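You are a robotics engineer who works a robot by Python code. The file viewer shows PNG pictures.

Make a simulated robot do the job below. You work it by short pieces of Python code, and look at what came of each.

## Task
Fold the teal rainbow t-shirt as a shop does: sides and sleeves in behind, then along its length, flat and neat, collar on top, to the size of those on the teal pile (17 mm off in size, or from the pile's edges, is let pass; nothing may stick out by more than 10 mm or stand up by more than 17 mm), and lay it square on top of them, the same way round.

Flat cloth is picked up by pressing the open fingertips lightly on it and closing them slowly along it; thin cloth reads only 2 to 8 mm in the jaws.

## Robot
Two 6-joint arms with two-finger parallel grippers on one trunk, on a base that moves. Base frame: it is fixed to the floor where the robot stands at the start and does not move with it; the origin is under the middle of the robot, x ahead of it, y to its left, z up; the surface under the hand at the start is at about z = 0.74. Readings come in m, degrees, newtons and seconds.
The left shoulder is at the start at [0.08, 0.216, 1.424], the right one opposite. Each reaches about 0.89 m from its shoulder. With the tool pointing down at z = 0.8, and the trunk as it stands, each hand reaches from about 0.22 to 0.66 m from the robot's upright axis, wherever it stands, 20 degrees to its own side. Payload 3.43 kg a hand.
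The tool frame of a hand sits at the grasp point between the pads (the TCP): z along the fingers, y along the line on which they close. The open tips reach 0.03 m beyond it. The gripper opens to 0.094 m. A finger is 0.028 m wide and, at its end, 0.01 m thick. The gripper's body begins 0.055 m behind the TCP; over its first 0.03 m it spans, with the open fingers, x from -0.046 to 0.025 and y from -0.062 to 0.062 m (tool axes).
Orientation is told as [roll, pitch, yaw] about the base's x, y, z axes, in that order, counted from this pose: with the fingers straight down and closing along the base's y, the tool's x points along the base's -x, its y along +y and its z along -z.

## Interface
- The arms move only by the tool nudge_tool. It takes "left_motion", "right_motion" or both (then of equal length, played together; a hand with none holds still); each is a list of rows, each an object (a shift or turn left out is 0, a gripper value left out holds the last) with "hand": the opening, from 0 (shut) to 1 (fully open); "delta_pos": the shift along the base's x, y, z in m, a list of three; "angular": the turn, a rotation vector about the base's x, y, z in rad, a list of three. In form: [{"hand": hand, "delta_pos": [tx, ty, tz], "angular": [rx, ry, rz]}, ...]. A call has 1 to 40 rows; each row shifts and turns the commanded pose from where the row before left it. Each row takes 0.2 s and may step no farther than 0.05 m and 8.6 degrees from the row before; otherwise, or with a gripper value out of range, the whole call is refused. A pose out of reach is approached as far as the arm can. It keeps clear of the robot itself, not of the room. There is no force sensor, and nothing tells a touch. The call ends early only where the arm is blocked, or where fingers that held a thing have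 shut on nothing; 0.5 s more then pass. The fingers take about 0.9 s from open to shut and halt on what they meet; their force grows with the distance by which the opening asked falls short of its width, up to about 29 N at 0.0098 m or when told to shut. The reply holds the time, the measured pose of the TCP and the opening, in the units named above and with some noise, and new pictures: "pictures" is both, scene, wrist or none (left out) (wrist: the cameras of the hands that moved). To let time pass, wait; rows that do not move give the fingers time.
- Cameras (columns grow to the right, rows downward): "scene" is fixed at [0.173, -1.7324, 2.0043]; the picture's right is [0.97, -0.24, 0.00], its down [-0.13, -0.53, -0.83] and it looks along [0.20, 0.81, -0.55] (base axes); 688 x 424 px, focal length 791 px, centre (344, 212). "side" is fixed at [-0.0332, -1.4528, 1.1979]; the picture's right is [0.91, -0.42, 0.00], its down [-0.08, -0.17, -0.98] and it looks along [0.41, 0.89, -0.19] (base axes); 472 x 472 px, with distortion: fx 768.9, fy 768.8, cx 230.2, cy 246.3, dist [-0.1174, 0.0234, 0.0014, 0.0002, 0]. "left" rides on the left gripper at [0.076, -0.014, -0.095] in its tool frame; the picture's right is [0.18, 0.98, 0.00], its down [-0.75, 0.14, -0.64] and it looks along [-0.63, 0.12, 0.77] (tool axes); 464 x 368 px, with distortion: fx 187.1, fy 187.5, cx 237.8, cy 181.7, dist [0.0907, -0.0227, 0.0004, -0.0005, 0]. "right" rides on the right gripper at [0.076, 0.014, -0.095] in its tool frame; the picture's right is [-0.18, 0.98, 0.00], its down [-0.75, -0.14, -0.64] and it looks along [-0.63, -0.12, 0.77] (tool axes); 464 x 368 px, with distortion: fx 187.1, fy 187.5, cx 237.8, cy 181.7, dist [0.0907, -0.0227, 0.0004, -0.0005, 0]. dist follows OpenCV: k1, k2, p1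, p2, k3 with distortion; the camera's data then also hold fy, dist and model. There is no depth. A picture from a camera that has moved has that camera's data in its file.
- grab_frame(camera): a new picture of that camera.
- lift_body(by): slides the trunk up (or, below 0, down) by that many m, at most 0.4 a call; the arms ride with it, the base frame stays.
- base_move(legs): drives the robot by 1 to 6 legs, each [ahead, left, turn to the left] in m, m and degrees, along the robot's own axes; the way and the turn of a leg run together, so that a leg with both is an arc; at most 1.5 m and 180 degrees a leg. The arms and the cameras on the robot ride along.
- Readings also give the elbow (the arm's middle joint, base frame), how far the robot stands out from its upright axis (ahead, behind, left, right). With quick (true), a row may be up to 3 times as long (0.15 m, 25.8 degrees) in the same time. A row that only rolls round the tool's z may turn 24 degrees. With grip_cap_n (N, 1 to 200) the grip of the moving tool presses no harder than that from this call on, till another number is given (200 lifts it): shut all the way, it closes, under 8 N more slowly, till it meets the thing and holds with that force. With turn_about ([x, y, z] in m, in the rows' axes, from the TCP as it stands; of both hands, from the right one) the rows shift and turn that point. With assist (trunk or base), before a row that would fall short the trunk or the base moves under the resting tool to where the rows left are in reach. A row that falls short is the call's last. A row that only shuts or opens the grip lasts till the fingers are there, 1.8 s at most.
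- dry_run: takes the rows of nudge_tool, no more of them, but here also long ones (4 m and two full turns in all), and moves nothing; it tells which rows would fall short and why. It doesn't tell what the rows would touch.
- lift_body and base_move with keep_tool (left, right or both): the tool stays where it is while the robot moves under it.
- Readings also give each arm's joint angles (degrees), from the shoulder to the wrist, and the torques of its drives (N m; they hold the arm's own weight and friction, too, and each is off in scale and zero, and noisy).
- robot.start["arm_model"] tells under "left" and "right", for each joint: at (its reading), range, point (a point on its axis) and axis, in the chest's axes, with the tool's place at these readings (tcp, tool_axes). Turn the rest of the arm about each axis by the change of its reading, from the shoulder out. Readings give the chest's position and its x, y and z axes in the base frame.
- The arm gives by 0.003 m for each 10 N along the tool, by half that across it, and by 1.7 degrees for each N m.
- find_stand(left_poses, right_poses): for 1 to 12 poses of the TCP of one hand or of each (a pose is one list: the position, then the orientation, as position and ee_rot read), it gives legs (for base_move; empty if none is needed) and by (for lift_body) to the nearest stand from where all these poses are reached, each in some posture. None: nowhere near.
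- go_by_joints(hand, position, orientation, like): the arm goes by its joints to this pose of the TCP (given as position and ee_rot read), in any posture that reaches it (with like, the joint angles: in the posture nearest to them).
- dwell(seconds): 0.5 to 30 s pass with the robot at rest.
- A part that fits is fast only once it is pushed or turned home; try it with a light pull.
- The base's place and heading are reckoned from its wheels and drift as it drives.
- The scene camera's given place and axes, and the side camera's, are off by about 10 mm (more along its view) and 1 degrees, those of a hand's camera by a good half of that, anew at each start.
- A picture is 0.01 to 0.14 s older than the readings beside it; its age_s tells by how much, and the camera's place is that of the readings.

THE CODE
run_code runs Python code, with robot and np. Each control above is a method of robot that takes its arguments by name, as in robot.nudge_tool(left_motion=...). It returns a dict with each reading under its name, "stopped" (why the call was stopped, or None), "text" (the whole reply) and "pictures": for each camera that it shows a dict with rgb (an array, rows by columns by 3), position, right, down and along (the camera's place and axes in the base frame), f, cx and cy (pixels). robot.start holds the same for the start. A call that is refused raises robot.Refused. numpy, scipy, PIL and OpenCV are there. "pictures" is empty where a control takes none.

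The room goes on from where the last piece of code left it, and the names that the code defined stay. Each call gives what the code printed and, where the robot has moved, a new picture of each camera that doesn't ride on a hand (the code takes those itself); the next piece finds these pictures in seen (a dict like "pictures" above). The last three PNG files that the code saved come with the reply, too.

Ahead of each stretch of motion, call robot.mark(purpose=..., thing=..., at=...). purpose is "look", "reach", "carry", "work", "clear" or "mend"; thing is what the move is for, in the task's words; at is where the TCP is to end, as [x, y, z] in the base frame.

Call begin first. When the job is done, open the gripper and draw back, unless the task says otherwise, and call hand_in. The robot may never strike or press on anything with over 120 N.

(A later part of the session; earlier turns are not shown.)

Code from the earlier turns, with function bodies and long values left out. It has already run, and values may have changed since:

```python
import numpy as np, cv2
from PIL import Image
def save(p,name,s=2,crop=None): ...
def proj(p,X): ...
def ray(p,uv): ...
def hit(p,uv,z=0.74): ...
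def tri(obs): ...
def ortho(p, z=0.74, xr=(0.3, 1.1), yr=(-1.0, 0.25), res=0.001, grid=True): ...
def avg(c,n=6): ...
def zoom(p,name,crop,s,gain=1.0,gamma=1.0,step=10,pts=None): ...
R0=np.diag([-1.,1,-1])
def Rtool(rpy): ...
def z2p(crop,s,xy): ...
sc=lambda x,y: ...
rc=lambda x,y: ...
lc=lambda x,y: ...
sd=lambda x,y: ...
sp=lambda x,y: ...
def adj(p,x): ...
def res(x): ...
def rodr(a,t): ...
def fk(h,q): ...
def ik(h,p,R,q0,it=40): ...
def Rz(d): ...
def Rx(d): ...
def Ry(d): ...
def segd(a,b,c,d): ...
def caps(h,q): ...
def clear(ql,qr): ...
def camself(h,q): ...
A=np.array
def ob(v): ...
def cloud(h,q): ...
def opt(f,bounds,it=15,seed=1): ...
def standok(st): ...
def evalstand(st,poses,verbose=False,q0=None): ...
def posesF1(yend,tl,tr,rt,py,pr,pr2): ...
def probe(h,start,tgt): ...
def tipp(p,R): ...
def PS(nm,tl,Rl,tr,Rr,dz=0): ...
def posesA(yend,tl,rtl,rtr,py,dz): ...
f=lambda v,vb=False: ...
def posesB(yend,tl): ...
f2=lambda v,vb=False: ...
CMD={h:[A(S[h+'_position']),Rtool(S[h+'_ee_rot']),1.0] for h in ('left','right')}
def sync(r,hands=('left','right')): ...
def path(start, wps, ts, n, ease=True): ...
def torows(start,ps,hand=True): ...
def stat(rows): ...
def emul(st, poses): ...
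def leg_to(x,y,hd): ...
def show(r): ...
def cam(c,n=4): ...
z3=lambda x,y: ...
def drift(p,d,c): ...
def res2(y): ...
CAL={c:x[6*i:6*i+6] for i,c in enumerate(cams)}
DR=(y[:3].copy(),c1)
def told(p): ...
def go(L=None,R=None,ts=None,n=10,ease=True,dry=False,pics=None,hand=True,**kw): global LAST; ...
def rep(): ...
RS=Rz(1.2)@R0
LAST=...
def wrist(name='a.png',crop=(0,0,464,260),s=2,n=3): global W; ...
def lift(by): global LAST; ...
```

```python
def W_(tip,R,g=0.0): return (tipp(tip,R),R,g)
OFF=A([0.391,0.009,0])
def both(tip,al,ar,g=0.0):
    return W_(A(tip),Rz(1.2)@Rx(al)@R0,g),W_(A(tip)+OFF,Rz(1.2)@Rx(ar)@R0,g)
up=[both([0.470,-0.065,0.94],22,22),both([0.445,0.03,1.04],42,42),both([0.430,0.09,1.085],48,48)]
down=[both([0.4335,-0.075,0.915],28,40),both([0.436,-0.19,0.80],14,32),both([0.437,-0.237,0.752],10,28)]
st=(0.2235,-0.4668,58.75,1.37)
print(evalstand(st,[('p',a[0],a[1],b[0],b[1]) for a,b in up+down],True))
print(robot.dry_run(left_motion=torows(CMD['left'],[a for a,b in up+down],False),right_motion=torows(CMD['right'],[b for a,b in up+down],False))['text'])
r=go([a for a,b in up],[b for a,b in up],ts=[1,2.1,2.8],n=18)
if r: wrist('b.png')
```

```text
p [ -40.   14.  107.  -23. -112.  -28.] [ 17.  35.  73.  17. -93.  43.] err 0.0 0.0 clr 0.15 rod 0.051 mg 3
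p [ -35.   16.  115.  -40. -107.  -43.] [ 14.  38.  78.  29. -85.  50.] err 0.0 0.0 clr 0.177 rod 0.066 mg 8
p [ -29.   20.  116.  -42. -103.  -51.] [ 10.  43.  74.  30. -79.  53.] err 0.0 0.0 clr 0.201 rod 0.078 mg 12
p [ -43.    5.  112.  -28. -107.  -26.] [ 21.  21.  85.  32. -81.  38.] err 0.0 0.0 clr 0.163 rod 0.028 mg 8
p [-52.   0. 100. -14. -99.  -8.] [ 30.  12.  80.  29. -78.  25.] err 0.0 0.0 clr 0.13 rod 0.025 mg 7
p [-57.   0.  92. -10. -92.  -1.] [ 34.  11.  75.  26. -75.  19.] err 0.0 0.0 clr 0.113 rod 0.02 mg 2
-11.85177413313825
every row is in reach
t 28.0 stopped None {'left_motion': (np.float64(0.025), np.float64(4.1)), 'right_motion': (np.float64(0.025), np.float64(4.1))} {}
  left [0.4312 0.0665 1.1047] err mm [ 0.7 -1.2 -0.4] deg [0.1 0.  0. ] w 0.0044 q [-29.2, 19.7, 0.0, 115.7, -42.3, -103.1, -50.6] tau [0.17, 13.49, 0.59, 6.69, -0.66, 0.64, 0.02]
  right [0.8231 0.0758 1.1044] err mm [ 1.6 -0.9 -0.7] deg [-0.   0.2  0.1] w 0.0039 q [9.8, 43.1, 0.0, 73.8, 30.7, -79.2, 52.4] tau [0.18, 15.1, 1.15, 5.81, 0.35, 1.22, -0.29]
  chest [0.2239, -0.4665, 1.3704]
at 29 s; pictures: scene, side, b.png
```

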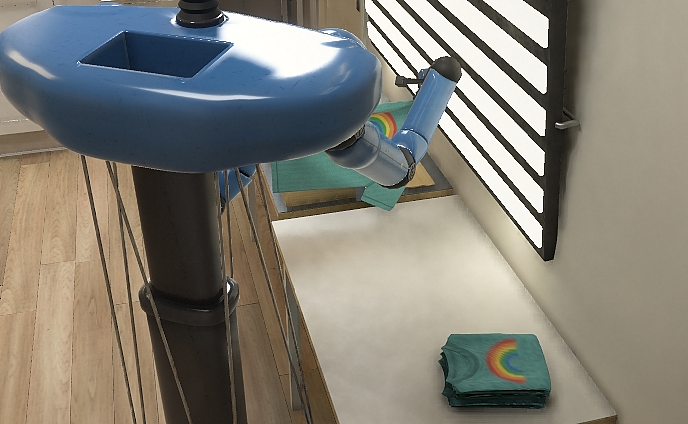

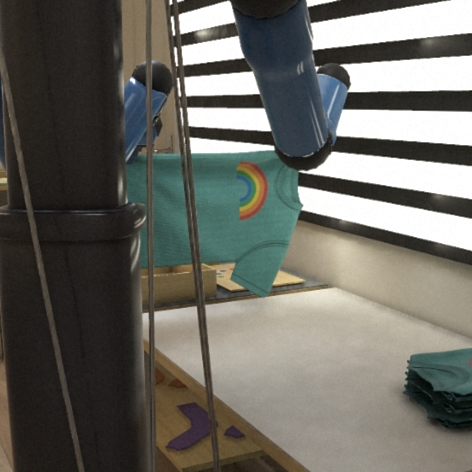

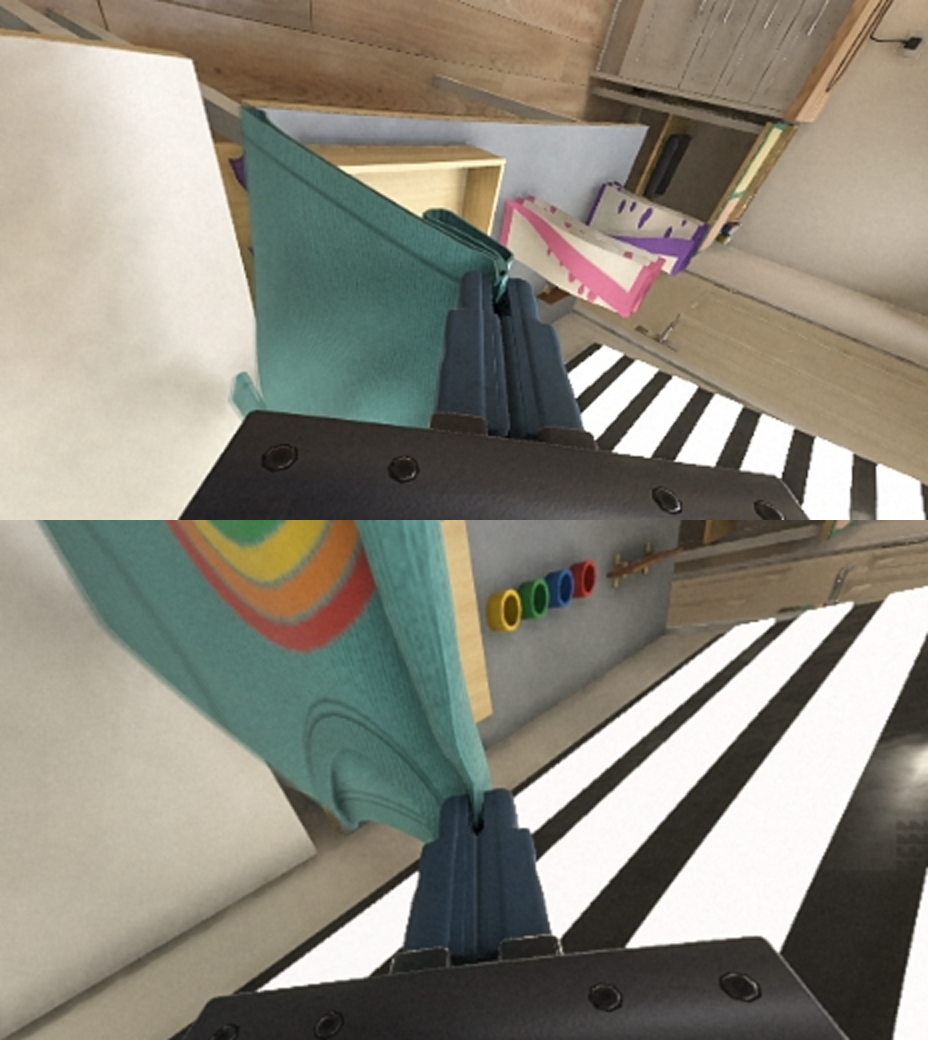

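```python
sC=adj(seen['scene'],CAL['scene']);dC=adj(seen['side'],CAL['side'])
print(tri([(sC,A([390,211.])),(dC,A([266,297.]))]))
zoom(cam('side'),'a.png',(100,120,340,320),5,step=20)
down=[both([0.432,0.025,1.02],42,46),both([0.435,-0.085,0.912],28,40),both([0.437,-0.185,0.815],15,33),both([0.437,-0.237,0.757],10,28)]
robot.mark(purpose='work',thing='teal rainbow t-shirt: lay it face down with the first side folded in',at=list(down[-1][0][0]))
r=go([a for a,b in down],[b for a,b in down],ts=[0.65,1.75,2.75,3.35],n=30)
if r: wrist('b.png')
```

```text
(array([0.74734417, 0.07350206, 0.75698946]), [array([0.1, 0. ]), array([-0.2, -0.1])])
t 35.6 stopped None {'left_motion': (np.float64(0.019), np.float64(1.9)), 'right_motion': (np.float64(0.019), np.float64(1.0))} {}
  left [ 0.4376 -0.2433  0.7869] err mm [ 0.5 -1.1  0.4] deg [0.2 0.1 0.2] w 0.0044 q [-57.6, 0.3, 0.0, 92.9, -10.2, -93.2, -0.3] tau [-0.04, 9.79, 0.82, 7.14, 0.0, -0.11, 0.03]
  right [ 0.8288 -0.2434  0.7829] err mm [ 0.5 -1.3 -0.6] deg [ 0.1 -0.2  0. ] w 0.0036 q [34.6, 10.5, 0.0, 75.9, 26.5, -76.1, 18.7] tau [0.01, 9.41, 1.37, 5.09, 0.32, 0.47, -0.31]
  chest [0.2238, -0.4668, 1.3704]
at 36 s; pictures: scene, side, a.png, b.png
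```

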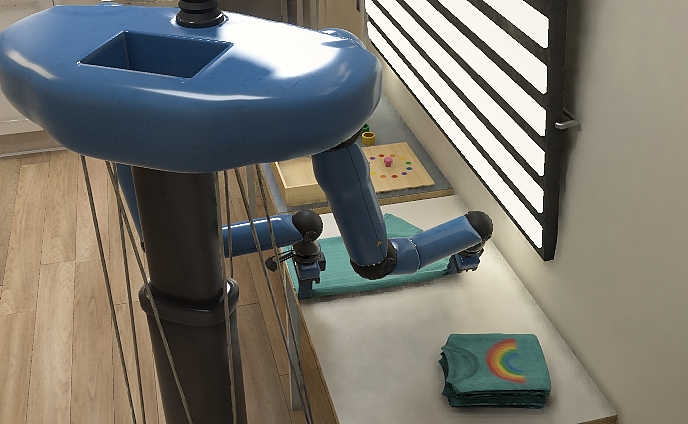

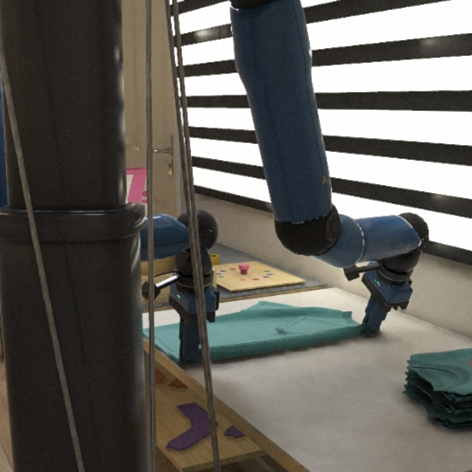

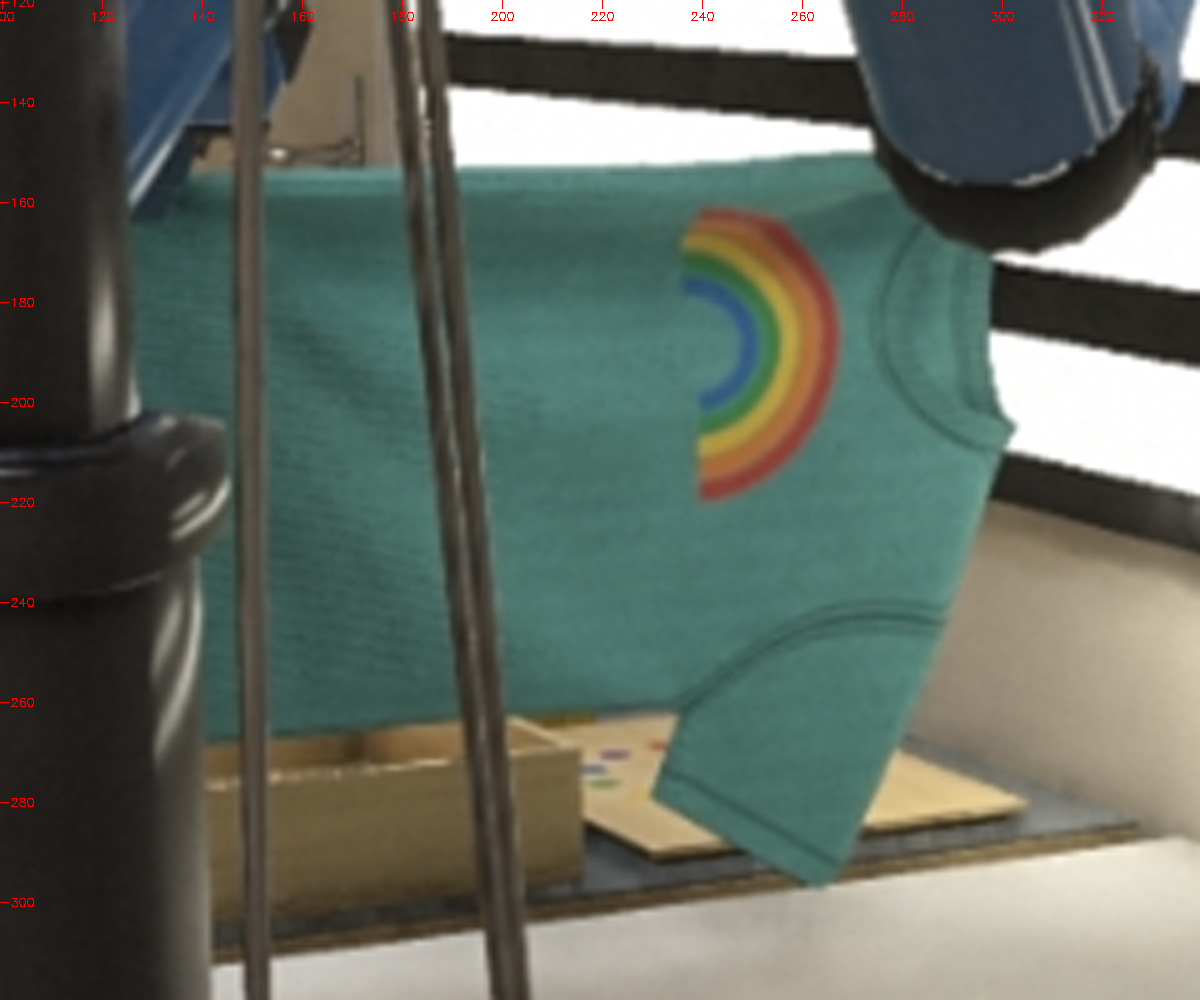

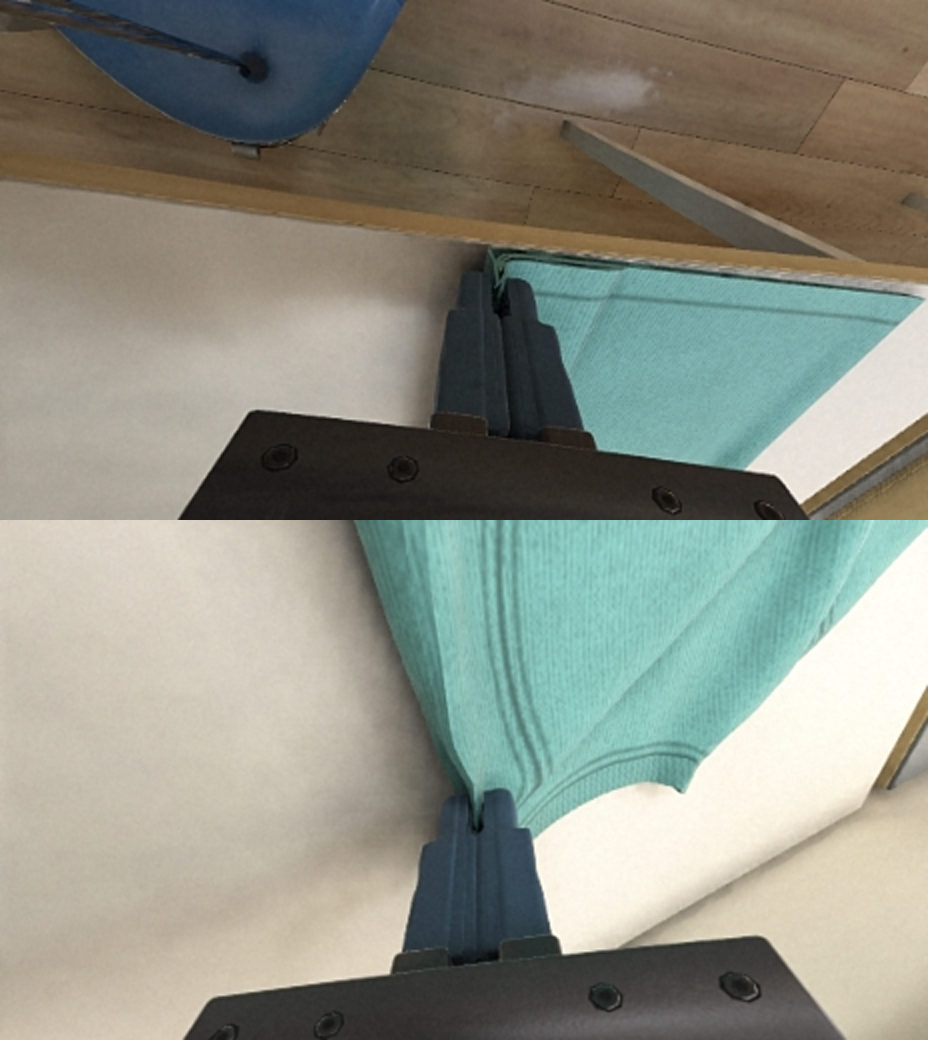

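```python
def totold(p):
    d,c=DR;q=dict(p);M=Rz(-np.degrees(d[2]));q['position']=told(p['position'])
    for k in('right','down','along'):q[k]=M@p[k]
    return q
def fixed(c): return totold(cam(c))
xr,yr=(0.38,0.92),(-0.32,0.16)
Image.fromarray(np.hstack([ortho(W['left'],0.745,xr,yr,0.0007),ortho(W['right'],0.745,xr,yr,0.0007)])).save('a.png')
zoom(fixed('side'),'b.png',(130,280,410,380),5,step=20)
zoom(W['right'],'c.png',(0,0,464,260),3,step=20)
```

```text
at 36 s; pictures: a.png, b.png, c.png
```

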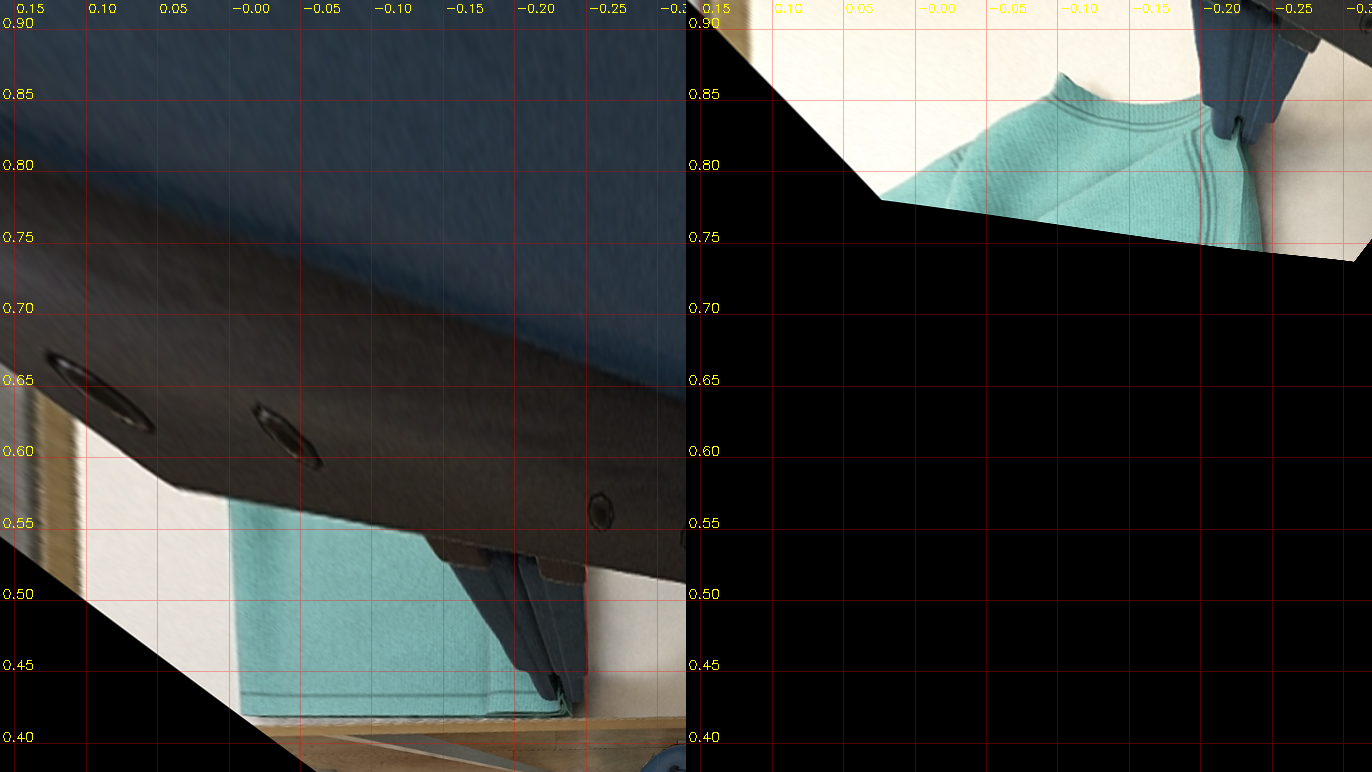

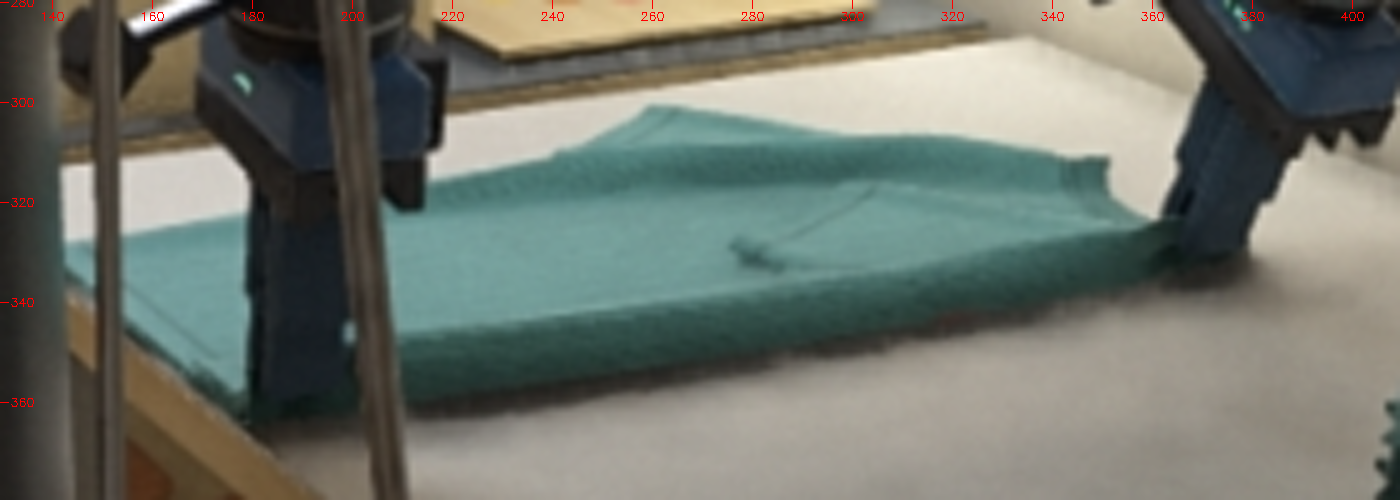

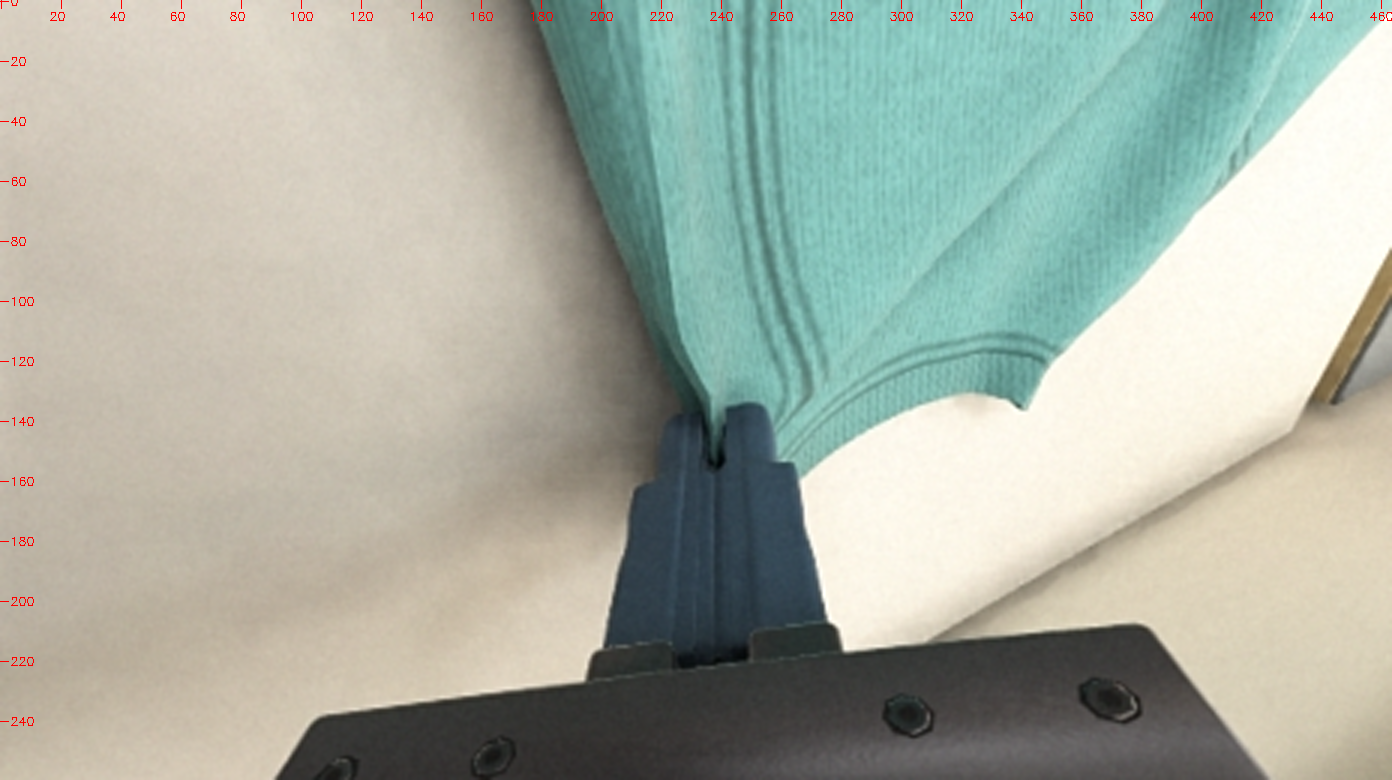

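```python
a,b=both([0.4375,-0.259,0.752],4,28)
r=go([a],[b],n=6)
zoom(fixed('side'),'a.png',(130,280,410,380),5,step=20)
if r and not r['stopped']:
    robot.mark(purpose='clear',thing='teal rainbow t-shirt',at=[0.44,-0.2,0.86])
    w=[both([0.4375,-0.263,0.754],2,28,0.13),both([0.4375,-0.268,0.757],0,28,0.26),both([0.4375,-0.270,0.760],0,28,0.28),both([0.4375,-0.272,0.785],0,24,0.30)]
    L=[a for a,b in w]+[([0.445,-0.19,0.865],RS,0.36)]
    R=[b for a,b in w]+[([0.80,-0.17,0.90],Rz(1.2)@Rx(5)@R0,0.36)]
    r=go(L,R,ts=[2,4,6,9,15],n=15,ease=False)
    if r:
        wrist('b.png')
        Image.fromarray(np.hstack([ortho(W['left'],0.745,xr,yr,0.0007),ortho(W['right'],0.745,xr,yr,0.0007)])).save('c.png')
```

```text
t 37.3 stopped None {'left_motion': (np.float64(0.004), np.float64(1.2)), 'right_motion': (np.float64(0.005), np.float64(0.0))} {}
  left [ 0.4382 -0.2623  0.7828] err mm [ 0.7 -1.2  0.9] deg [ 0.1 -0.1  0.2] w 0.0044 q [-57.2, 0.2, 0.0, 92.7, -4.1, -92.8, -0.4] tau [-0.62, 9.01, 0.63, 6.81, 0.09, -0.14, 0.11]
  right [ 0.8303 -0.2653  0.7775] err mm [ 1.5 -1.2 -1. ] deg [ 0.1 -0.2  0. ] w 0.0036 q [37.5, 9.4, 0.0, 76.3, 27.0, -76.7, 15.8] tau [-0.74, 8.44, 1.45, 5.32, 0.24, 0.29, -0.28]
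  chest [0.2239, -0.4668, 1.3704]
t 40.8 stopped None {'left_motion': (np.float64(0.024), np.float64(1.2)), 'right_motion': (np.float64(0.034), np.float64(4.2))} {}
  left [ 0.4455 -0.1916  0.8656] err mm [ 0.5 -1.6  0.6] deg [-0.1 -0.   0.1] w 0.0325 q [-44.0, 4.1, 0.0, 103.2, 0.1, -107.3, -13.4] tau [-0.21, 10.73, 1.1, 7.89, 0.0, -0.15, 0.08]
  right [ 0.8012 -0.1719  0.8993] err mm [ 1.2 -1.9 -0.7] deg [ 0.  -0.2  0. ] w 0.0328 q [16.3, 20.6, 0.0, 86.8, 3.7, -103.9, 42.2] tau [-0.28, 10.59, 1.33, 5.04, 0.09, 0.19, -0.3]
  chest [0.2238, -0.4675, 1.3704]
at 41 s; pictures: scene, side, a.png, b.png, c.png
```

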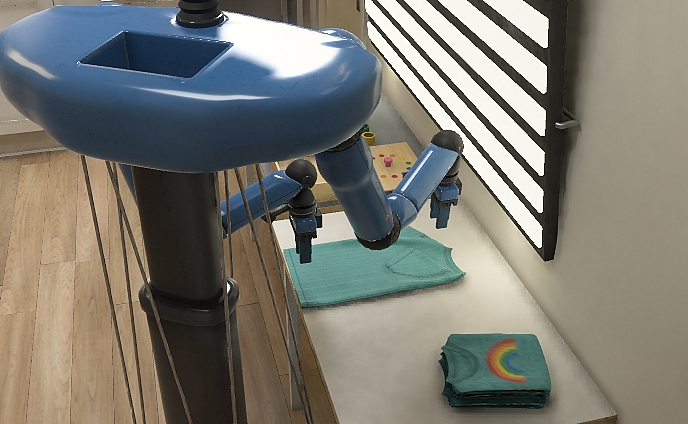

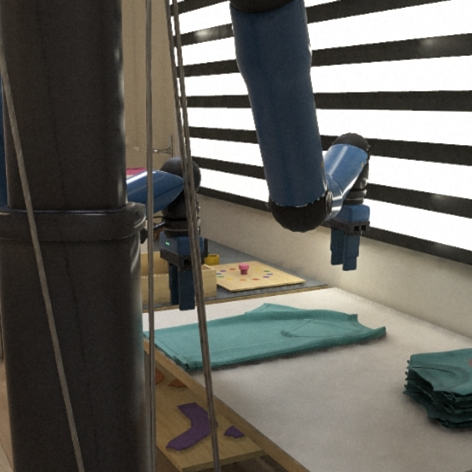

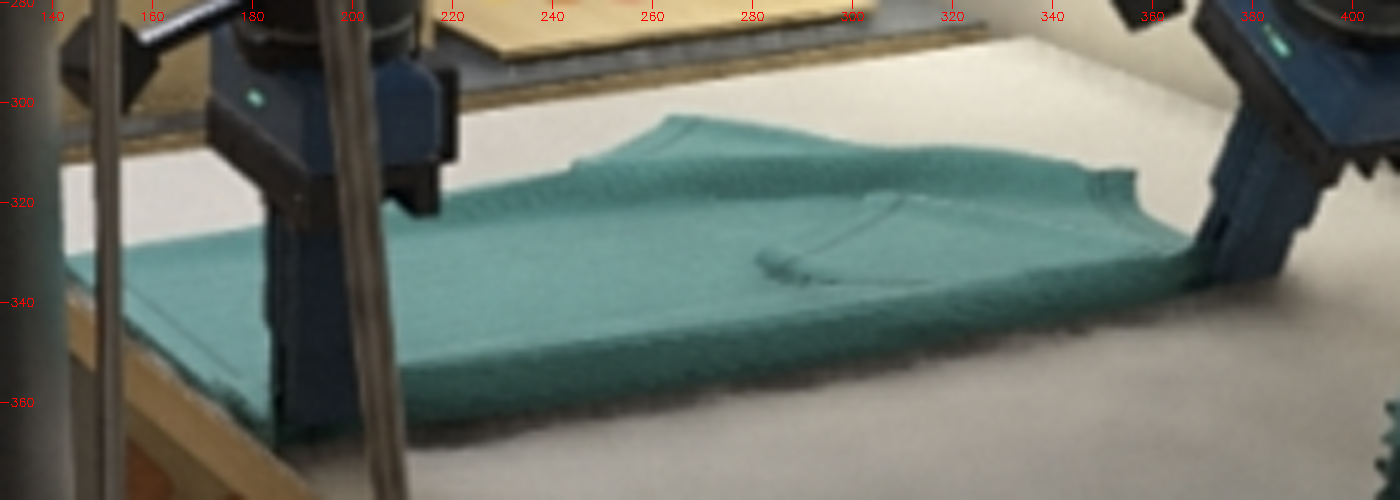

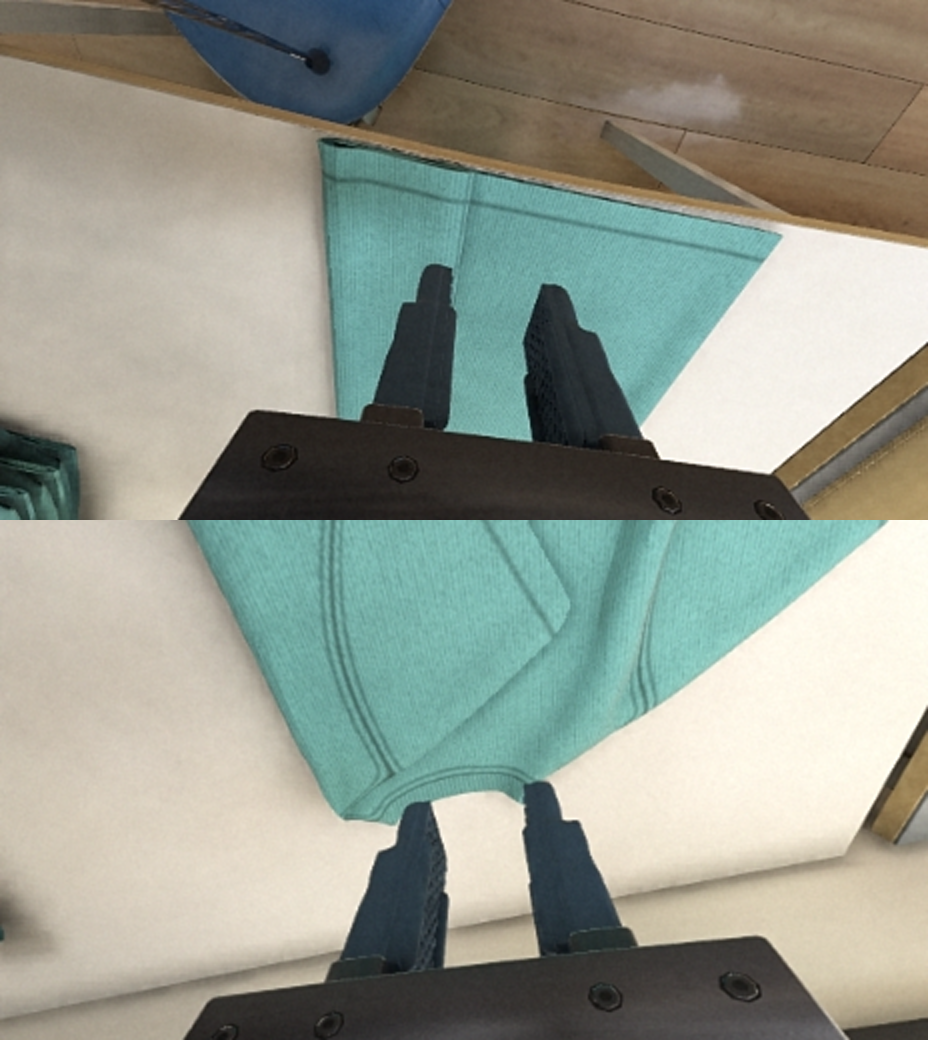

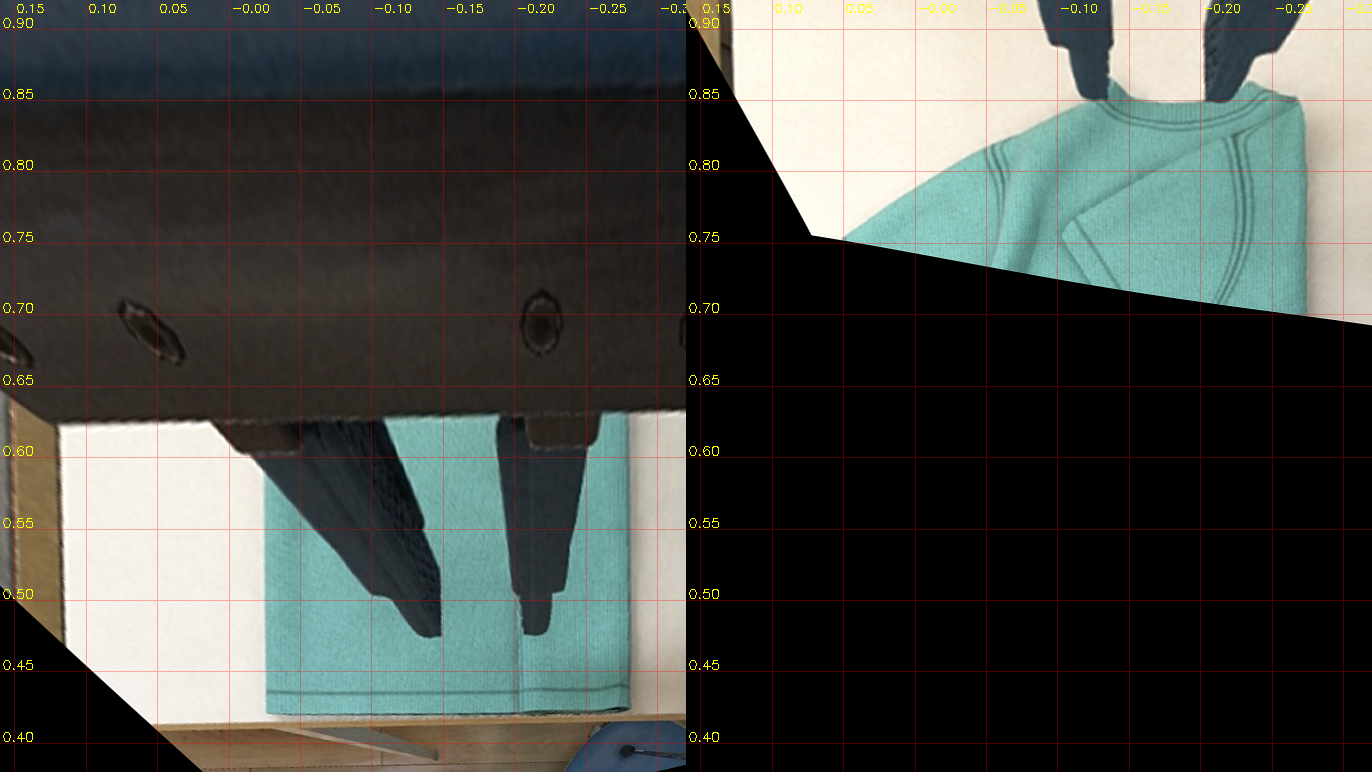

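```python
def posesB(tl=25,tr=45):
    return [PS('g2',[0.437,-0.047,0.74],R0,[0.745,0.036,0.74],R0),
     PS('m2',[0.437,-0.10,0.775],Rx(tl*0.6)@R0,[0.745,-0.095,0.845],Rx(25)@R0),
     PS('e2',[0.437,-0.14,0.757],Rx(tl)@R0,[0.745,-0.22,0.762],Rx(tr)@R0),
     PS('rel',[0.437,-0.175,0.765],Rx(tl*0.8)@R0,[0.745,-0.26,0.77],Rx(tr)@R0)]
for st in [(0.224,-0.467,58.75,1.24),(0.224,-0.42,58.75,1.29),(0.224,-0.40,58.75,1.31),(0.21,-0.40,62,1.31)]:
    print(st,evalstand(st,posesB(),True),standok(st))
Image.fromarray(ortho(fixed('scene'),0.745,xr,yr,0.0007)).save('a.png')
zoom(fixed('side'),'b.png',(130,280,410,380),5,step=20)
```

```text
g2 [ -25.   13.   98.    0. -111.  -34.] [ -3.  53.  31.  -0. -83.  62.] err 0.0 0.0 clr 0.141 rod 0.05 mg 4
m2 [ -39.    7.  111.  -15. -112.  -26.] [  12.   19.  106.   17. -105.   54.] err 0.0 0.0 clr 0.155 rod 0.013 mg 3
e2 [ -51.    2.  111.  -26. -108.  -17.] [ 36.  -5. 111.  41. -86.  27.] err 0.0 0.0 clr 0.163 rod 0.008 mg 7
rel [ -54.    3.  113.  -22. -113.  -14.] [ 43.  -7. 114.  43. -92.  23.] err 0.0 0.0 clr 0.149 rod 0.004 mg 2
(0.224, -0.467, 58.75, 1.24) -12.22043689690811 -0.014015896318920473
g2 [ -30.    8.   95.    0. -104.  -28.] [ -1.  42.  43.  -0. -84.  59.] err 0.0 0.0 clr 0.132 rod 0.035 mg 11
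m2 [ -46.    3.  107.  -15. -106.  -17.] [  16.   10.  108.   18. -100.   49.] err 0.0 0.0 clr 0.138 rod 0.015 mg 9
e2 [ -59.    0.  104.  -26. -103.   -6.] [ 44.  -8. 105.  43. -85.  15.] err 0.0 0.0 clr 0.12 rod 0.005 mg 0
rel [ -59.    1.  106.  -21. -107.   -4.] [ 52.  -9. 108.  45. -91.  11.] err 0.016 0.0 clr 0.117 rod 0.004 mg 0
(0.224, -0.42, 58.75, 1.29) -23.006055496354485 -0.00216447697267097
g2 [ -33.    6.   94.    0. -100.  -26.] [  0.  38.  46.  -0. -84.  58.] err 0.0 0.0 clr 0.129 rod 0.03 mg 15
m2 [ -49.    1.  105.  -15. -103.  -13.] [ 19.   7. 108.  19. -98.  46.] err 0.0 0.0 clr 0.129 rod 0.017 mg 10
e2 [ -59.    0.  101.  -25. -101.   -2.] [ 48.  -9. 102.  44. -85.  10.] err 0.021 0.0 clr 0.119 rod 0.006 mg 0
rel [ -59.    0.  103.  -21. -105.    1.] [ 55. -10. 104.  45. -91.   6.] err 0.039 0.0 clr 0.116 rod 0.007 mg 0
(0.224, -0.4, 58.75, 1.31) -29.930745665406235 -0.00216447697267097
g2 [-36.  10.  89.   0. -99. -26.] [  5.  37.  48.  -0. -85.  57.] err 0.0 0.0 clr 0.121 rod 0.033 mg 16
m2 [ -52.    5.  100.  -15. -102.  -14.] [ 24.   8. 108.  20. -99.  44.] err 0.0 0.0 clr 0.119 rod 0.006 mg 7
e2 [ -59.    4.   96.  -25. -100.   -3.] [ 54.  -7. 101.  44. -87.   8.] err 0.036 0.0 clr 0.117 rod 0.003 mg 0
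rel [ -59.    4.   99.  -21. -104.   -1.] [ 61.  -8. 103.  45. -93.   4.] err 0.054 0.0 clr 0.115 rod 0.002 mg 0
(0.21, -0.4, 62, 1.31) -32.14501998681945 0.014842104749243357
at 41 s; pictures: a.png, b.png
```

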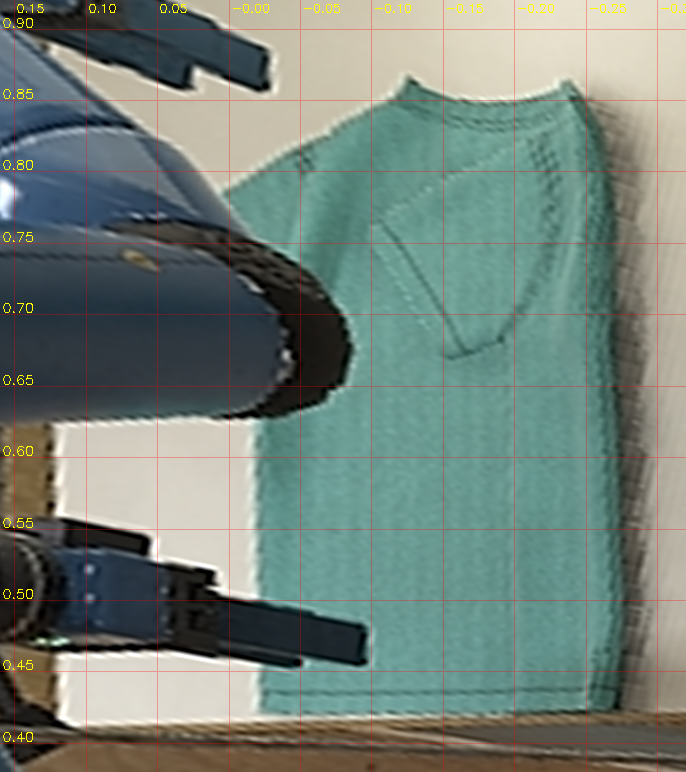

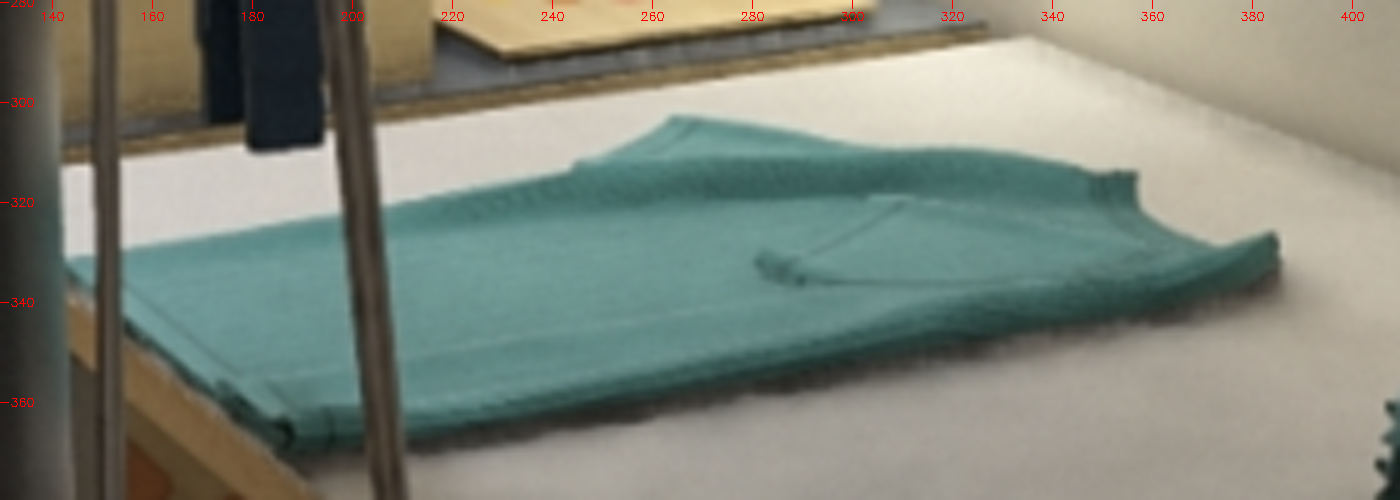

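```python
print(emul((0.2238,-0.467,58.75,1.25),posesB()))
robot.mark(purpose='reach',thing='teal rainbow t-shirt: second side, hem corner and sleeve tip',at=[0.437,-0.047,0.77])
RS0=Rz(0.6)@R0
r=go([([0.437,-0.047,0.908],RS0,0.32)],[([0.742,0.034,0.916],RS0,0.32)],n=9)
if r and not r['stopped']:
    lift(-0.12)
    wrist('b.png')
    Image.fromarray(np.hstack([ortho(W['left'],0.743,(0.39,0.53),(-0.14,0.02),0.00025),ortho(W['right'],0.743,(0.66,0.80),(-0.05,0.11),0.00025)])).save('c.png')
```

```text
every row is in reach
t 43.3 stopped None {'left_motion': (np.float64(0.021), np.float64(0.1)), 'right_motion': (np.float64(0.03), np.float64(0.7))} {}
  left [ 0.4371 -0.0483  0.9083] err mm [ 0.1 -1.3  0.3] deg [ 0.2 -0.2  0.2] w 0.0294 q [-25.0, 13.4, 0.0, 99.1, 0.0, -112.1, -33.0] tau [-0.52, 12.48, 0.78, 7.61, -0.05, -0.03, 0.12]
  right [0.7434 0.0323 0.9153] err mm [ 1.4 -1.7 -0.7] deg [ 0.3  0.2 -0. ] w 0.0296 q [-2.7, 49.5, 0.0, 39.4, 0.3, -88.7, 60.9] tau [-0.53, 15.55, 1.22, 5.26, -0.06, -0.11, -0.37]
  chest [0.2239, -0.4671, 1.3704]
t 45.3 None
  left [ 0.4374 -0.048   0.789 ] err mm [ 0.4 -1.   1. ] deg [ 0.2 -0.3  0.2] w 0.0294 q [-25.0, 13.4, 0.0, 99.1, 0.0, -112.2, -33.0] tau [0.0, 12.6, 0.65, 7.53, 0.09, 0.01, 0.06]
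  right [0.7437 0.0321 0.7961] err mm [ 1.7 -1.9  0.1] deg [ 0.4  0.2 -0. ] w 0.0296 q [-2.7, 49.4, 0.0, 39.9, 0.3, -89.0, 60.8] tau [-0.6, 16.04, 1.59, 4.73, -0.01, 0.07, -0.31]
  chest [0.2238, -0.4668, 1.2503]
at 45 s; pictures: scene, side, b.png, c.png
```

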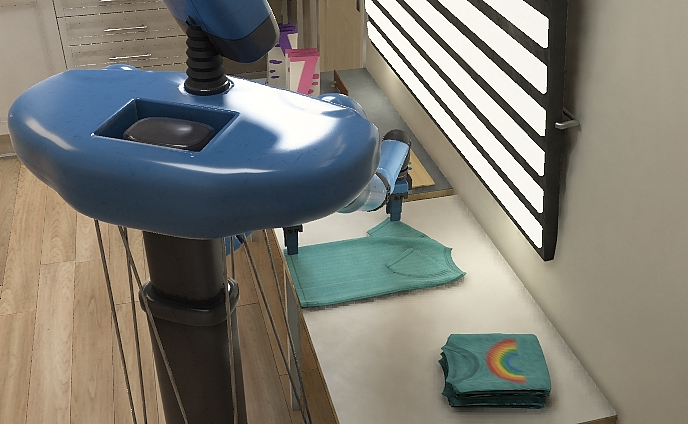

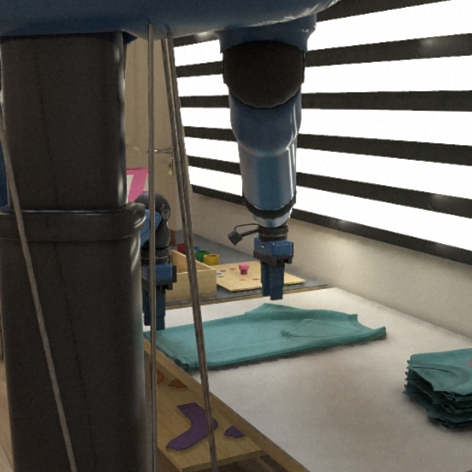

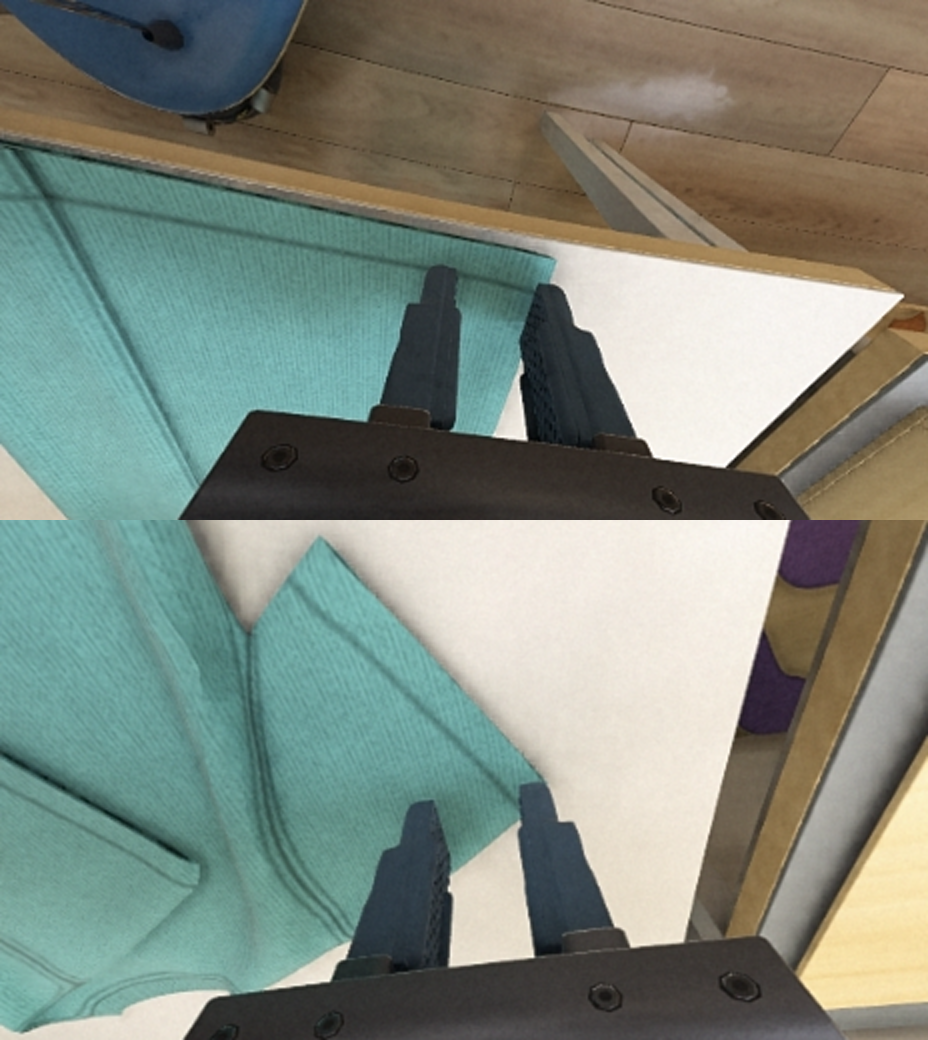

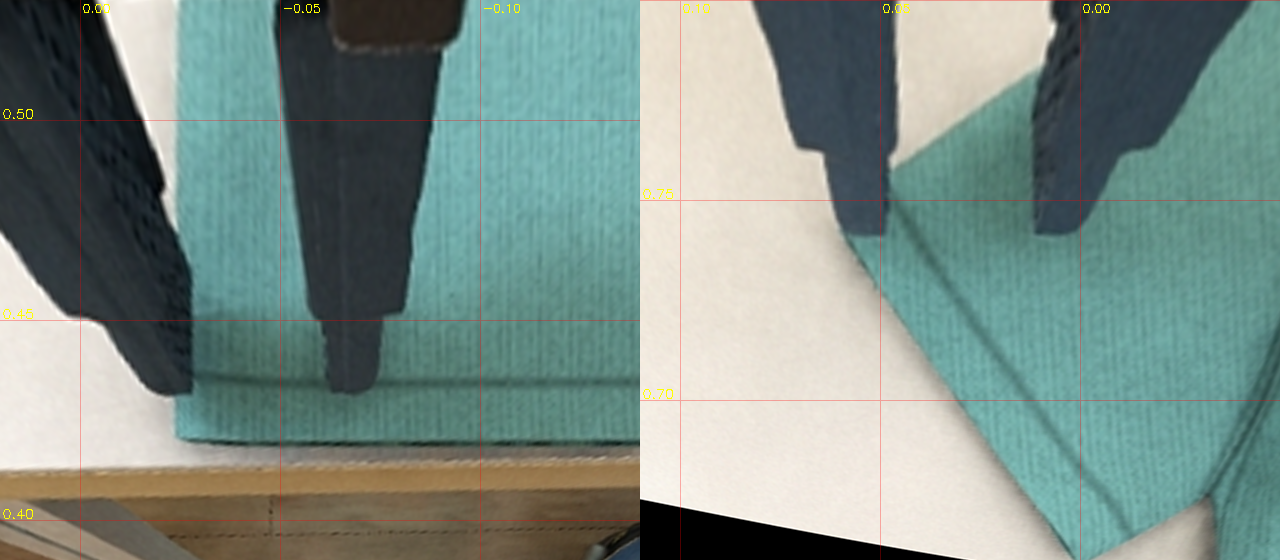

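```python
r=go([([0.436,-0.0427,0.7695],RS0,0.32)],[([0.7405,0.0385,0.770],RS0,0.32)],n=5)
if r and not r['stopped']:
    robot.mark(purpose='work',thing='teal rainbow t-shirt: pinch the second side',at=[0.436,-0.054,0.772])
    r=go([([0.436,-0.054,0.7695],RS0,0.0)],[([0.7405,0.0355,0.770],RS0,0.0)],n=8,ease=False)
    LAST=robot.dwell(seconds=0.5);rep()
    wrist('a.png',(140,70,340,240),3.9);wrist('b.png')
    zoom(fixed('side'),'c.png',(130,280,410,380),5,step=20)
```

```text
t 46.6 stopped None {'left_motion': (np.float64(0.005), np.float64(0.0)), 'right_motion': (np.float64(0.007), np.float64(0.0))} {}
  left [ 0.4367 -0.0444  0.7727] err mm [ 0.7 -1.7  3.2] deg [ 0.2 -0.3  0.2] w 0.0294 q [-24.4, 13.2, 0.0, 96.3, 0.0, -109.2, -33.5] tau [0.48, 11.26, 0.51, 5.84, 0.03, 0.26, 0.03]
  right [0.7421 0.0363 0.7728] err mm [ 1.6 -2.2  2.8] deg [ 0.4  0.1 -0. ] w 0.0296 q [-3.0, 53.1, 0.0, 28.0, 0.3, -80.8, 61.1] tau [-0.15, 13.68, 1.37, 3.81, 0.0, 0.35, -0.35]
  chest [0.2228, -0.4682, 1.2506]
t 48.6 stopped None {'left_motion': (np.float64(0.001), np.float64(0.0)), 'right_motion': (np.float64(0.0), np.float64(0.0))} {}
  left [ 0.4366 -0.0548  0.7728] err mm [ 0.6 -0.8  3.3] deg [ 0.3  0.1 -0.2] w 0.0047 q [-25.8, 12.4, 0.0, 97.5, -0.3, -109.8, -32.7] tau [-0.62, 9.99, 0.99, 5.25, 0.36, -0.13, 0.14]
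  right [0.7421 0.035  0.7729] err mm [ 1.6 -0.5  2.9] deg [ 0.2 -0.1 -0.1] w 0.0026 q [-3.0, 52.3, 0.0, 29.7, 0.0, -81.8, 61.3] tau [-0.21, 13.69, 1.06, 3.89, -0.12, -0.16, -0.27]
  chest [0.223, -0.4676, 1.2504]
  left [ 0.4366 -0.0548  0.7729] err mm [ 0.6 -0.8  3.4] deg [ 0.2  0.1 -0.3] w 0.0047 q [-25.8, 12.4, 0.0, 97.5, -0.3, -109.9, -32.7] tau [-0.77, 9.47, 0.68, 5.26, 0.45, -0.13, 0.0]
  right [0.742  0.035  0.7729] err mm [ 1.5 -0.5  2.9] deg [ 0.2 -0.1 -0.1] w 0.0026 q [-3.0, 52.3, 0.0, 29.8, 0.0, -81.8, 61.3] tau [-0.22, 13.8, 1.23, 3.68, -0.07, -0.13, -0.23]
  chest [0.2229, -0.4676, 1.2504]
at 49 s; pictures: scene, side, a.png, b.png, c.png
```

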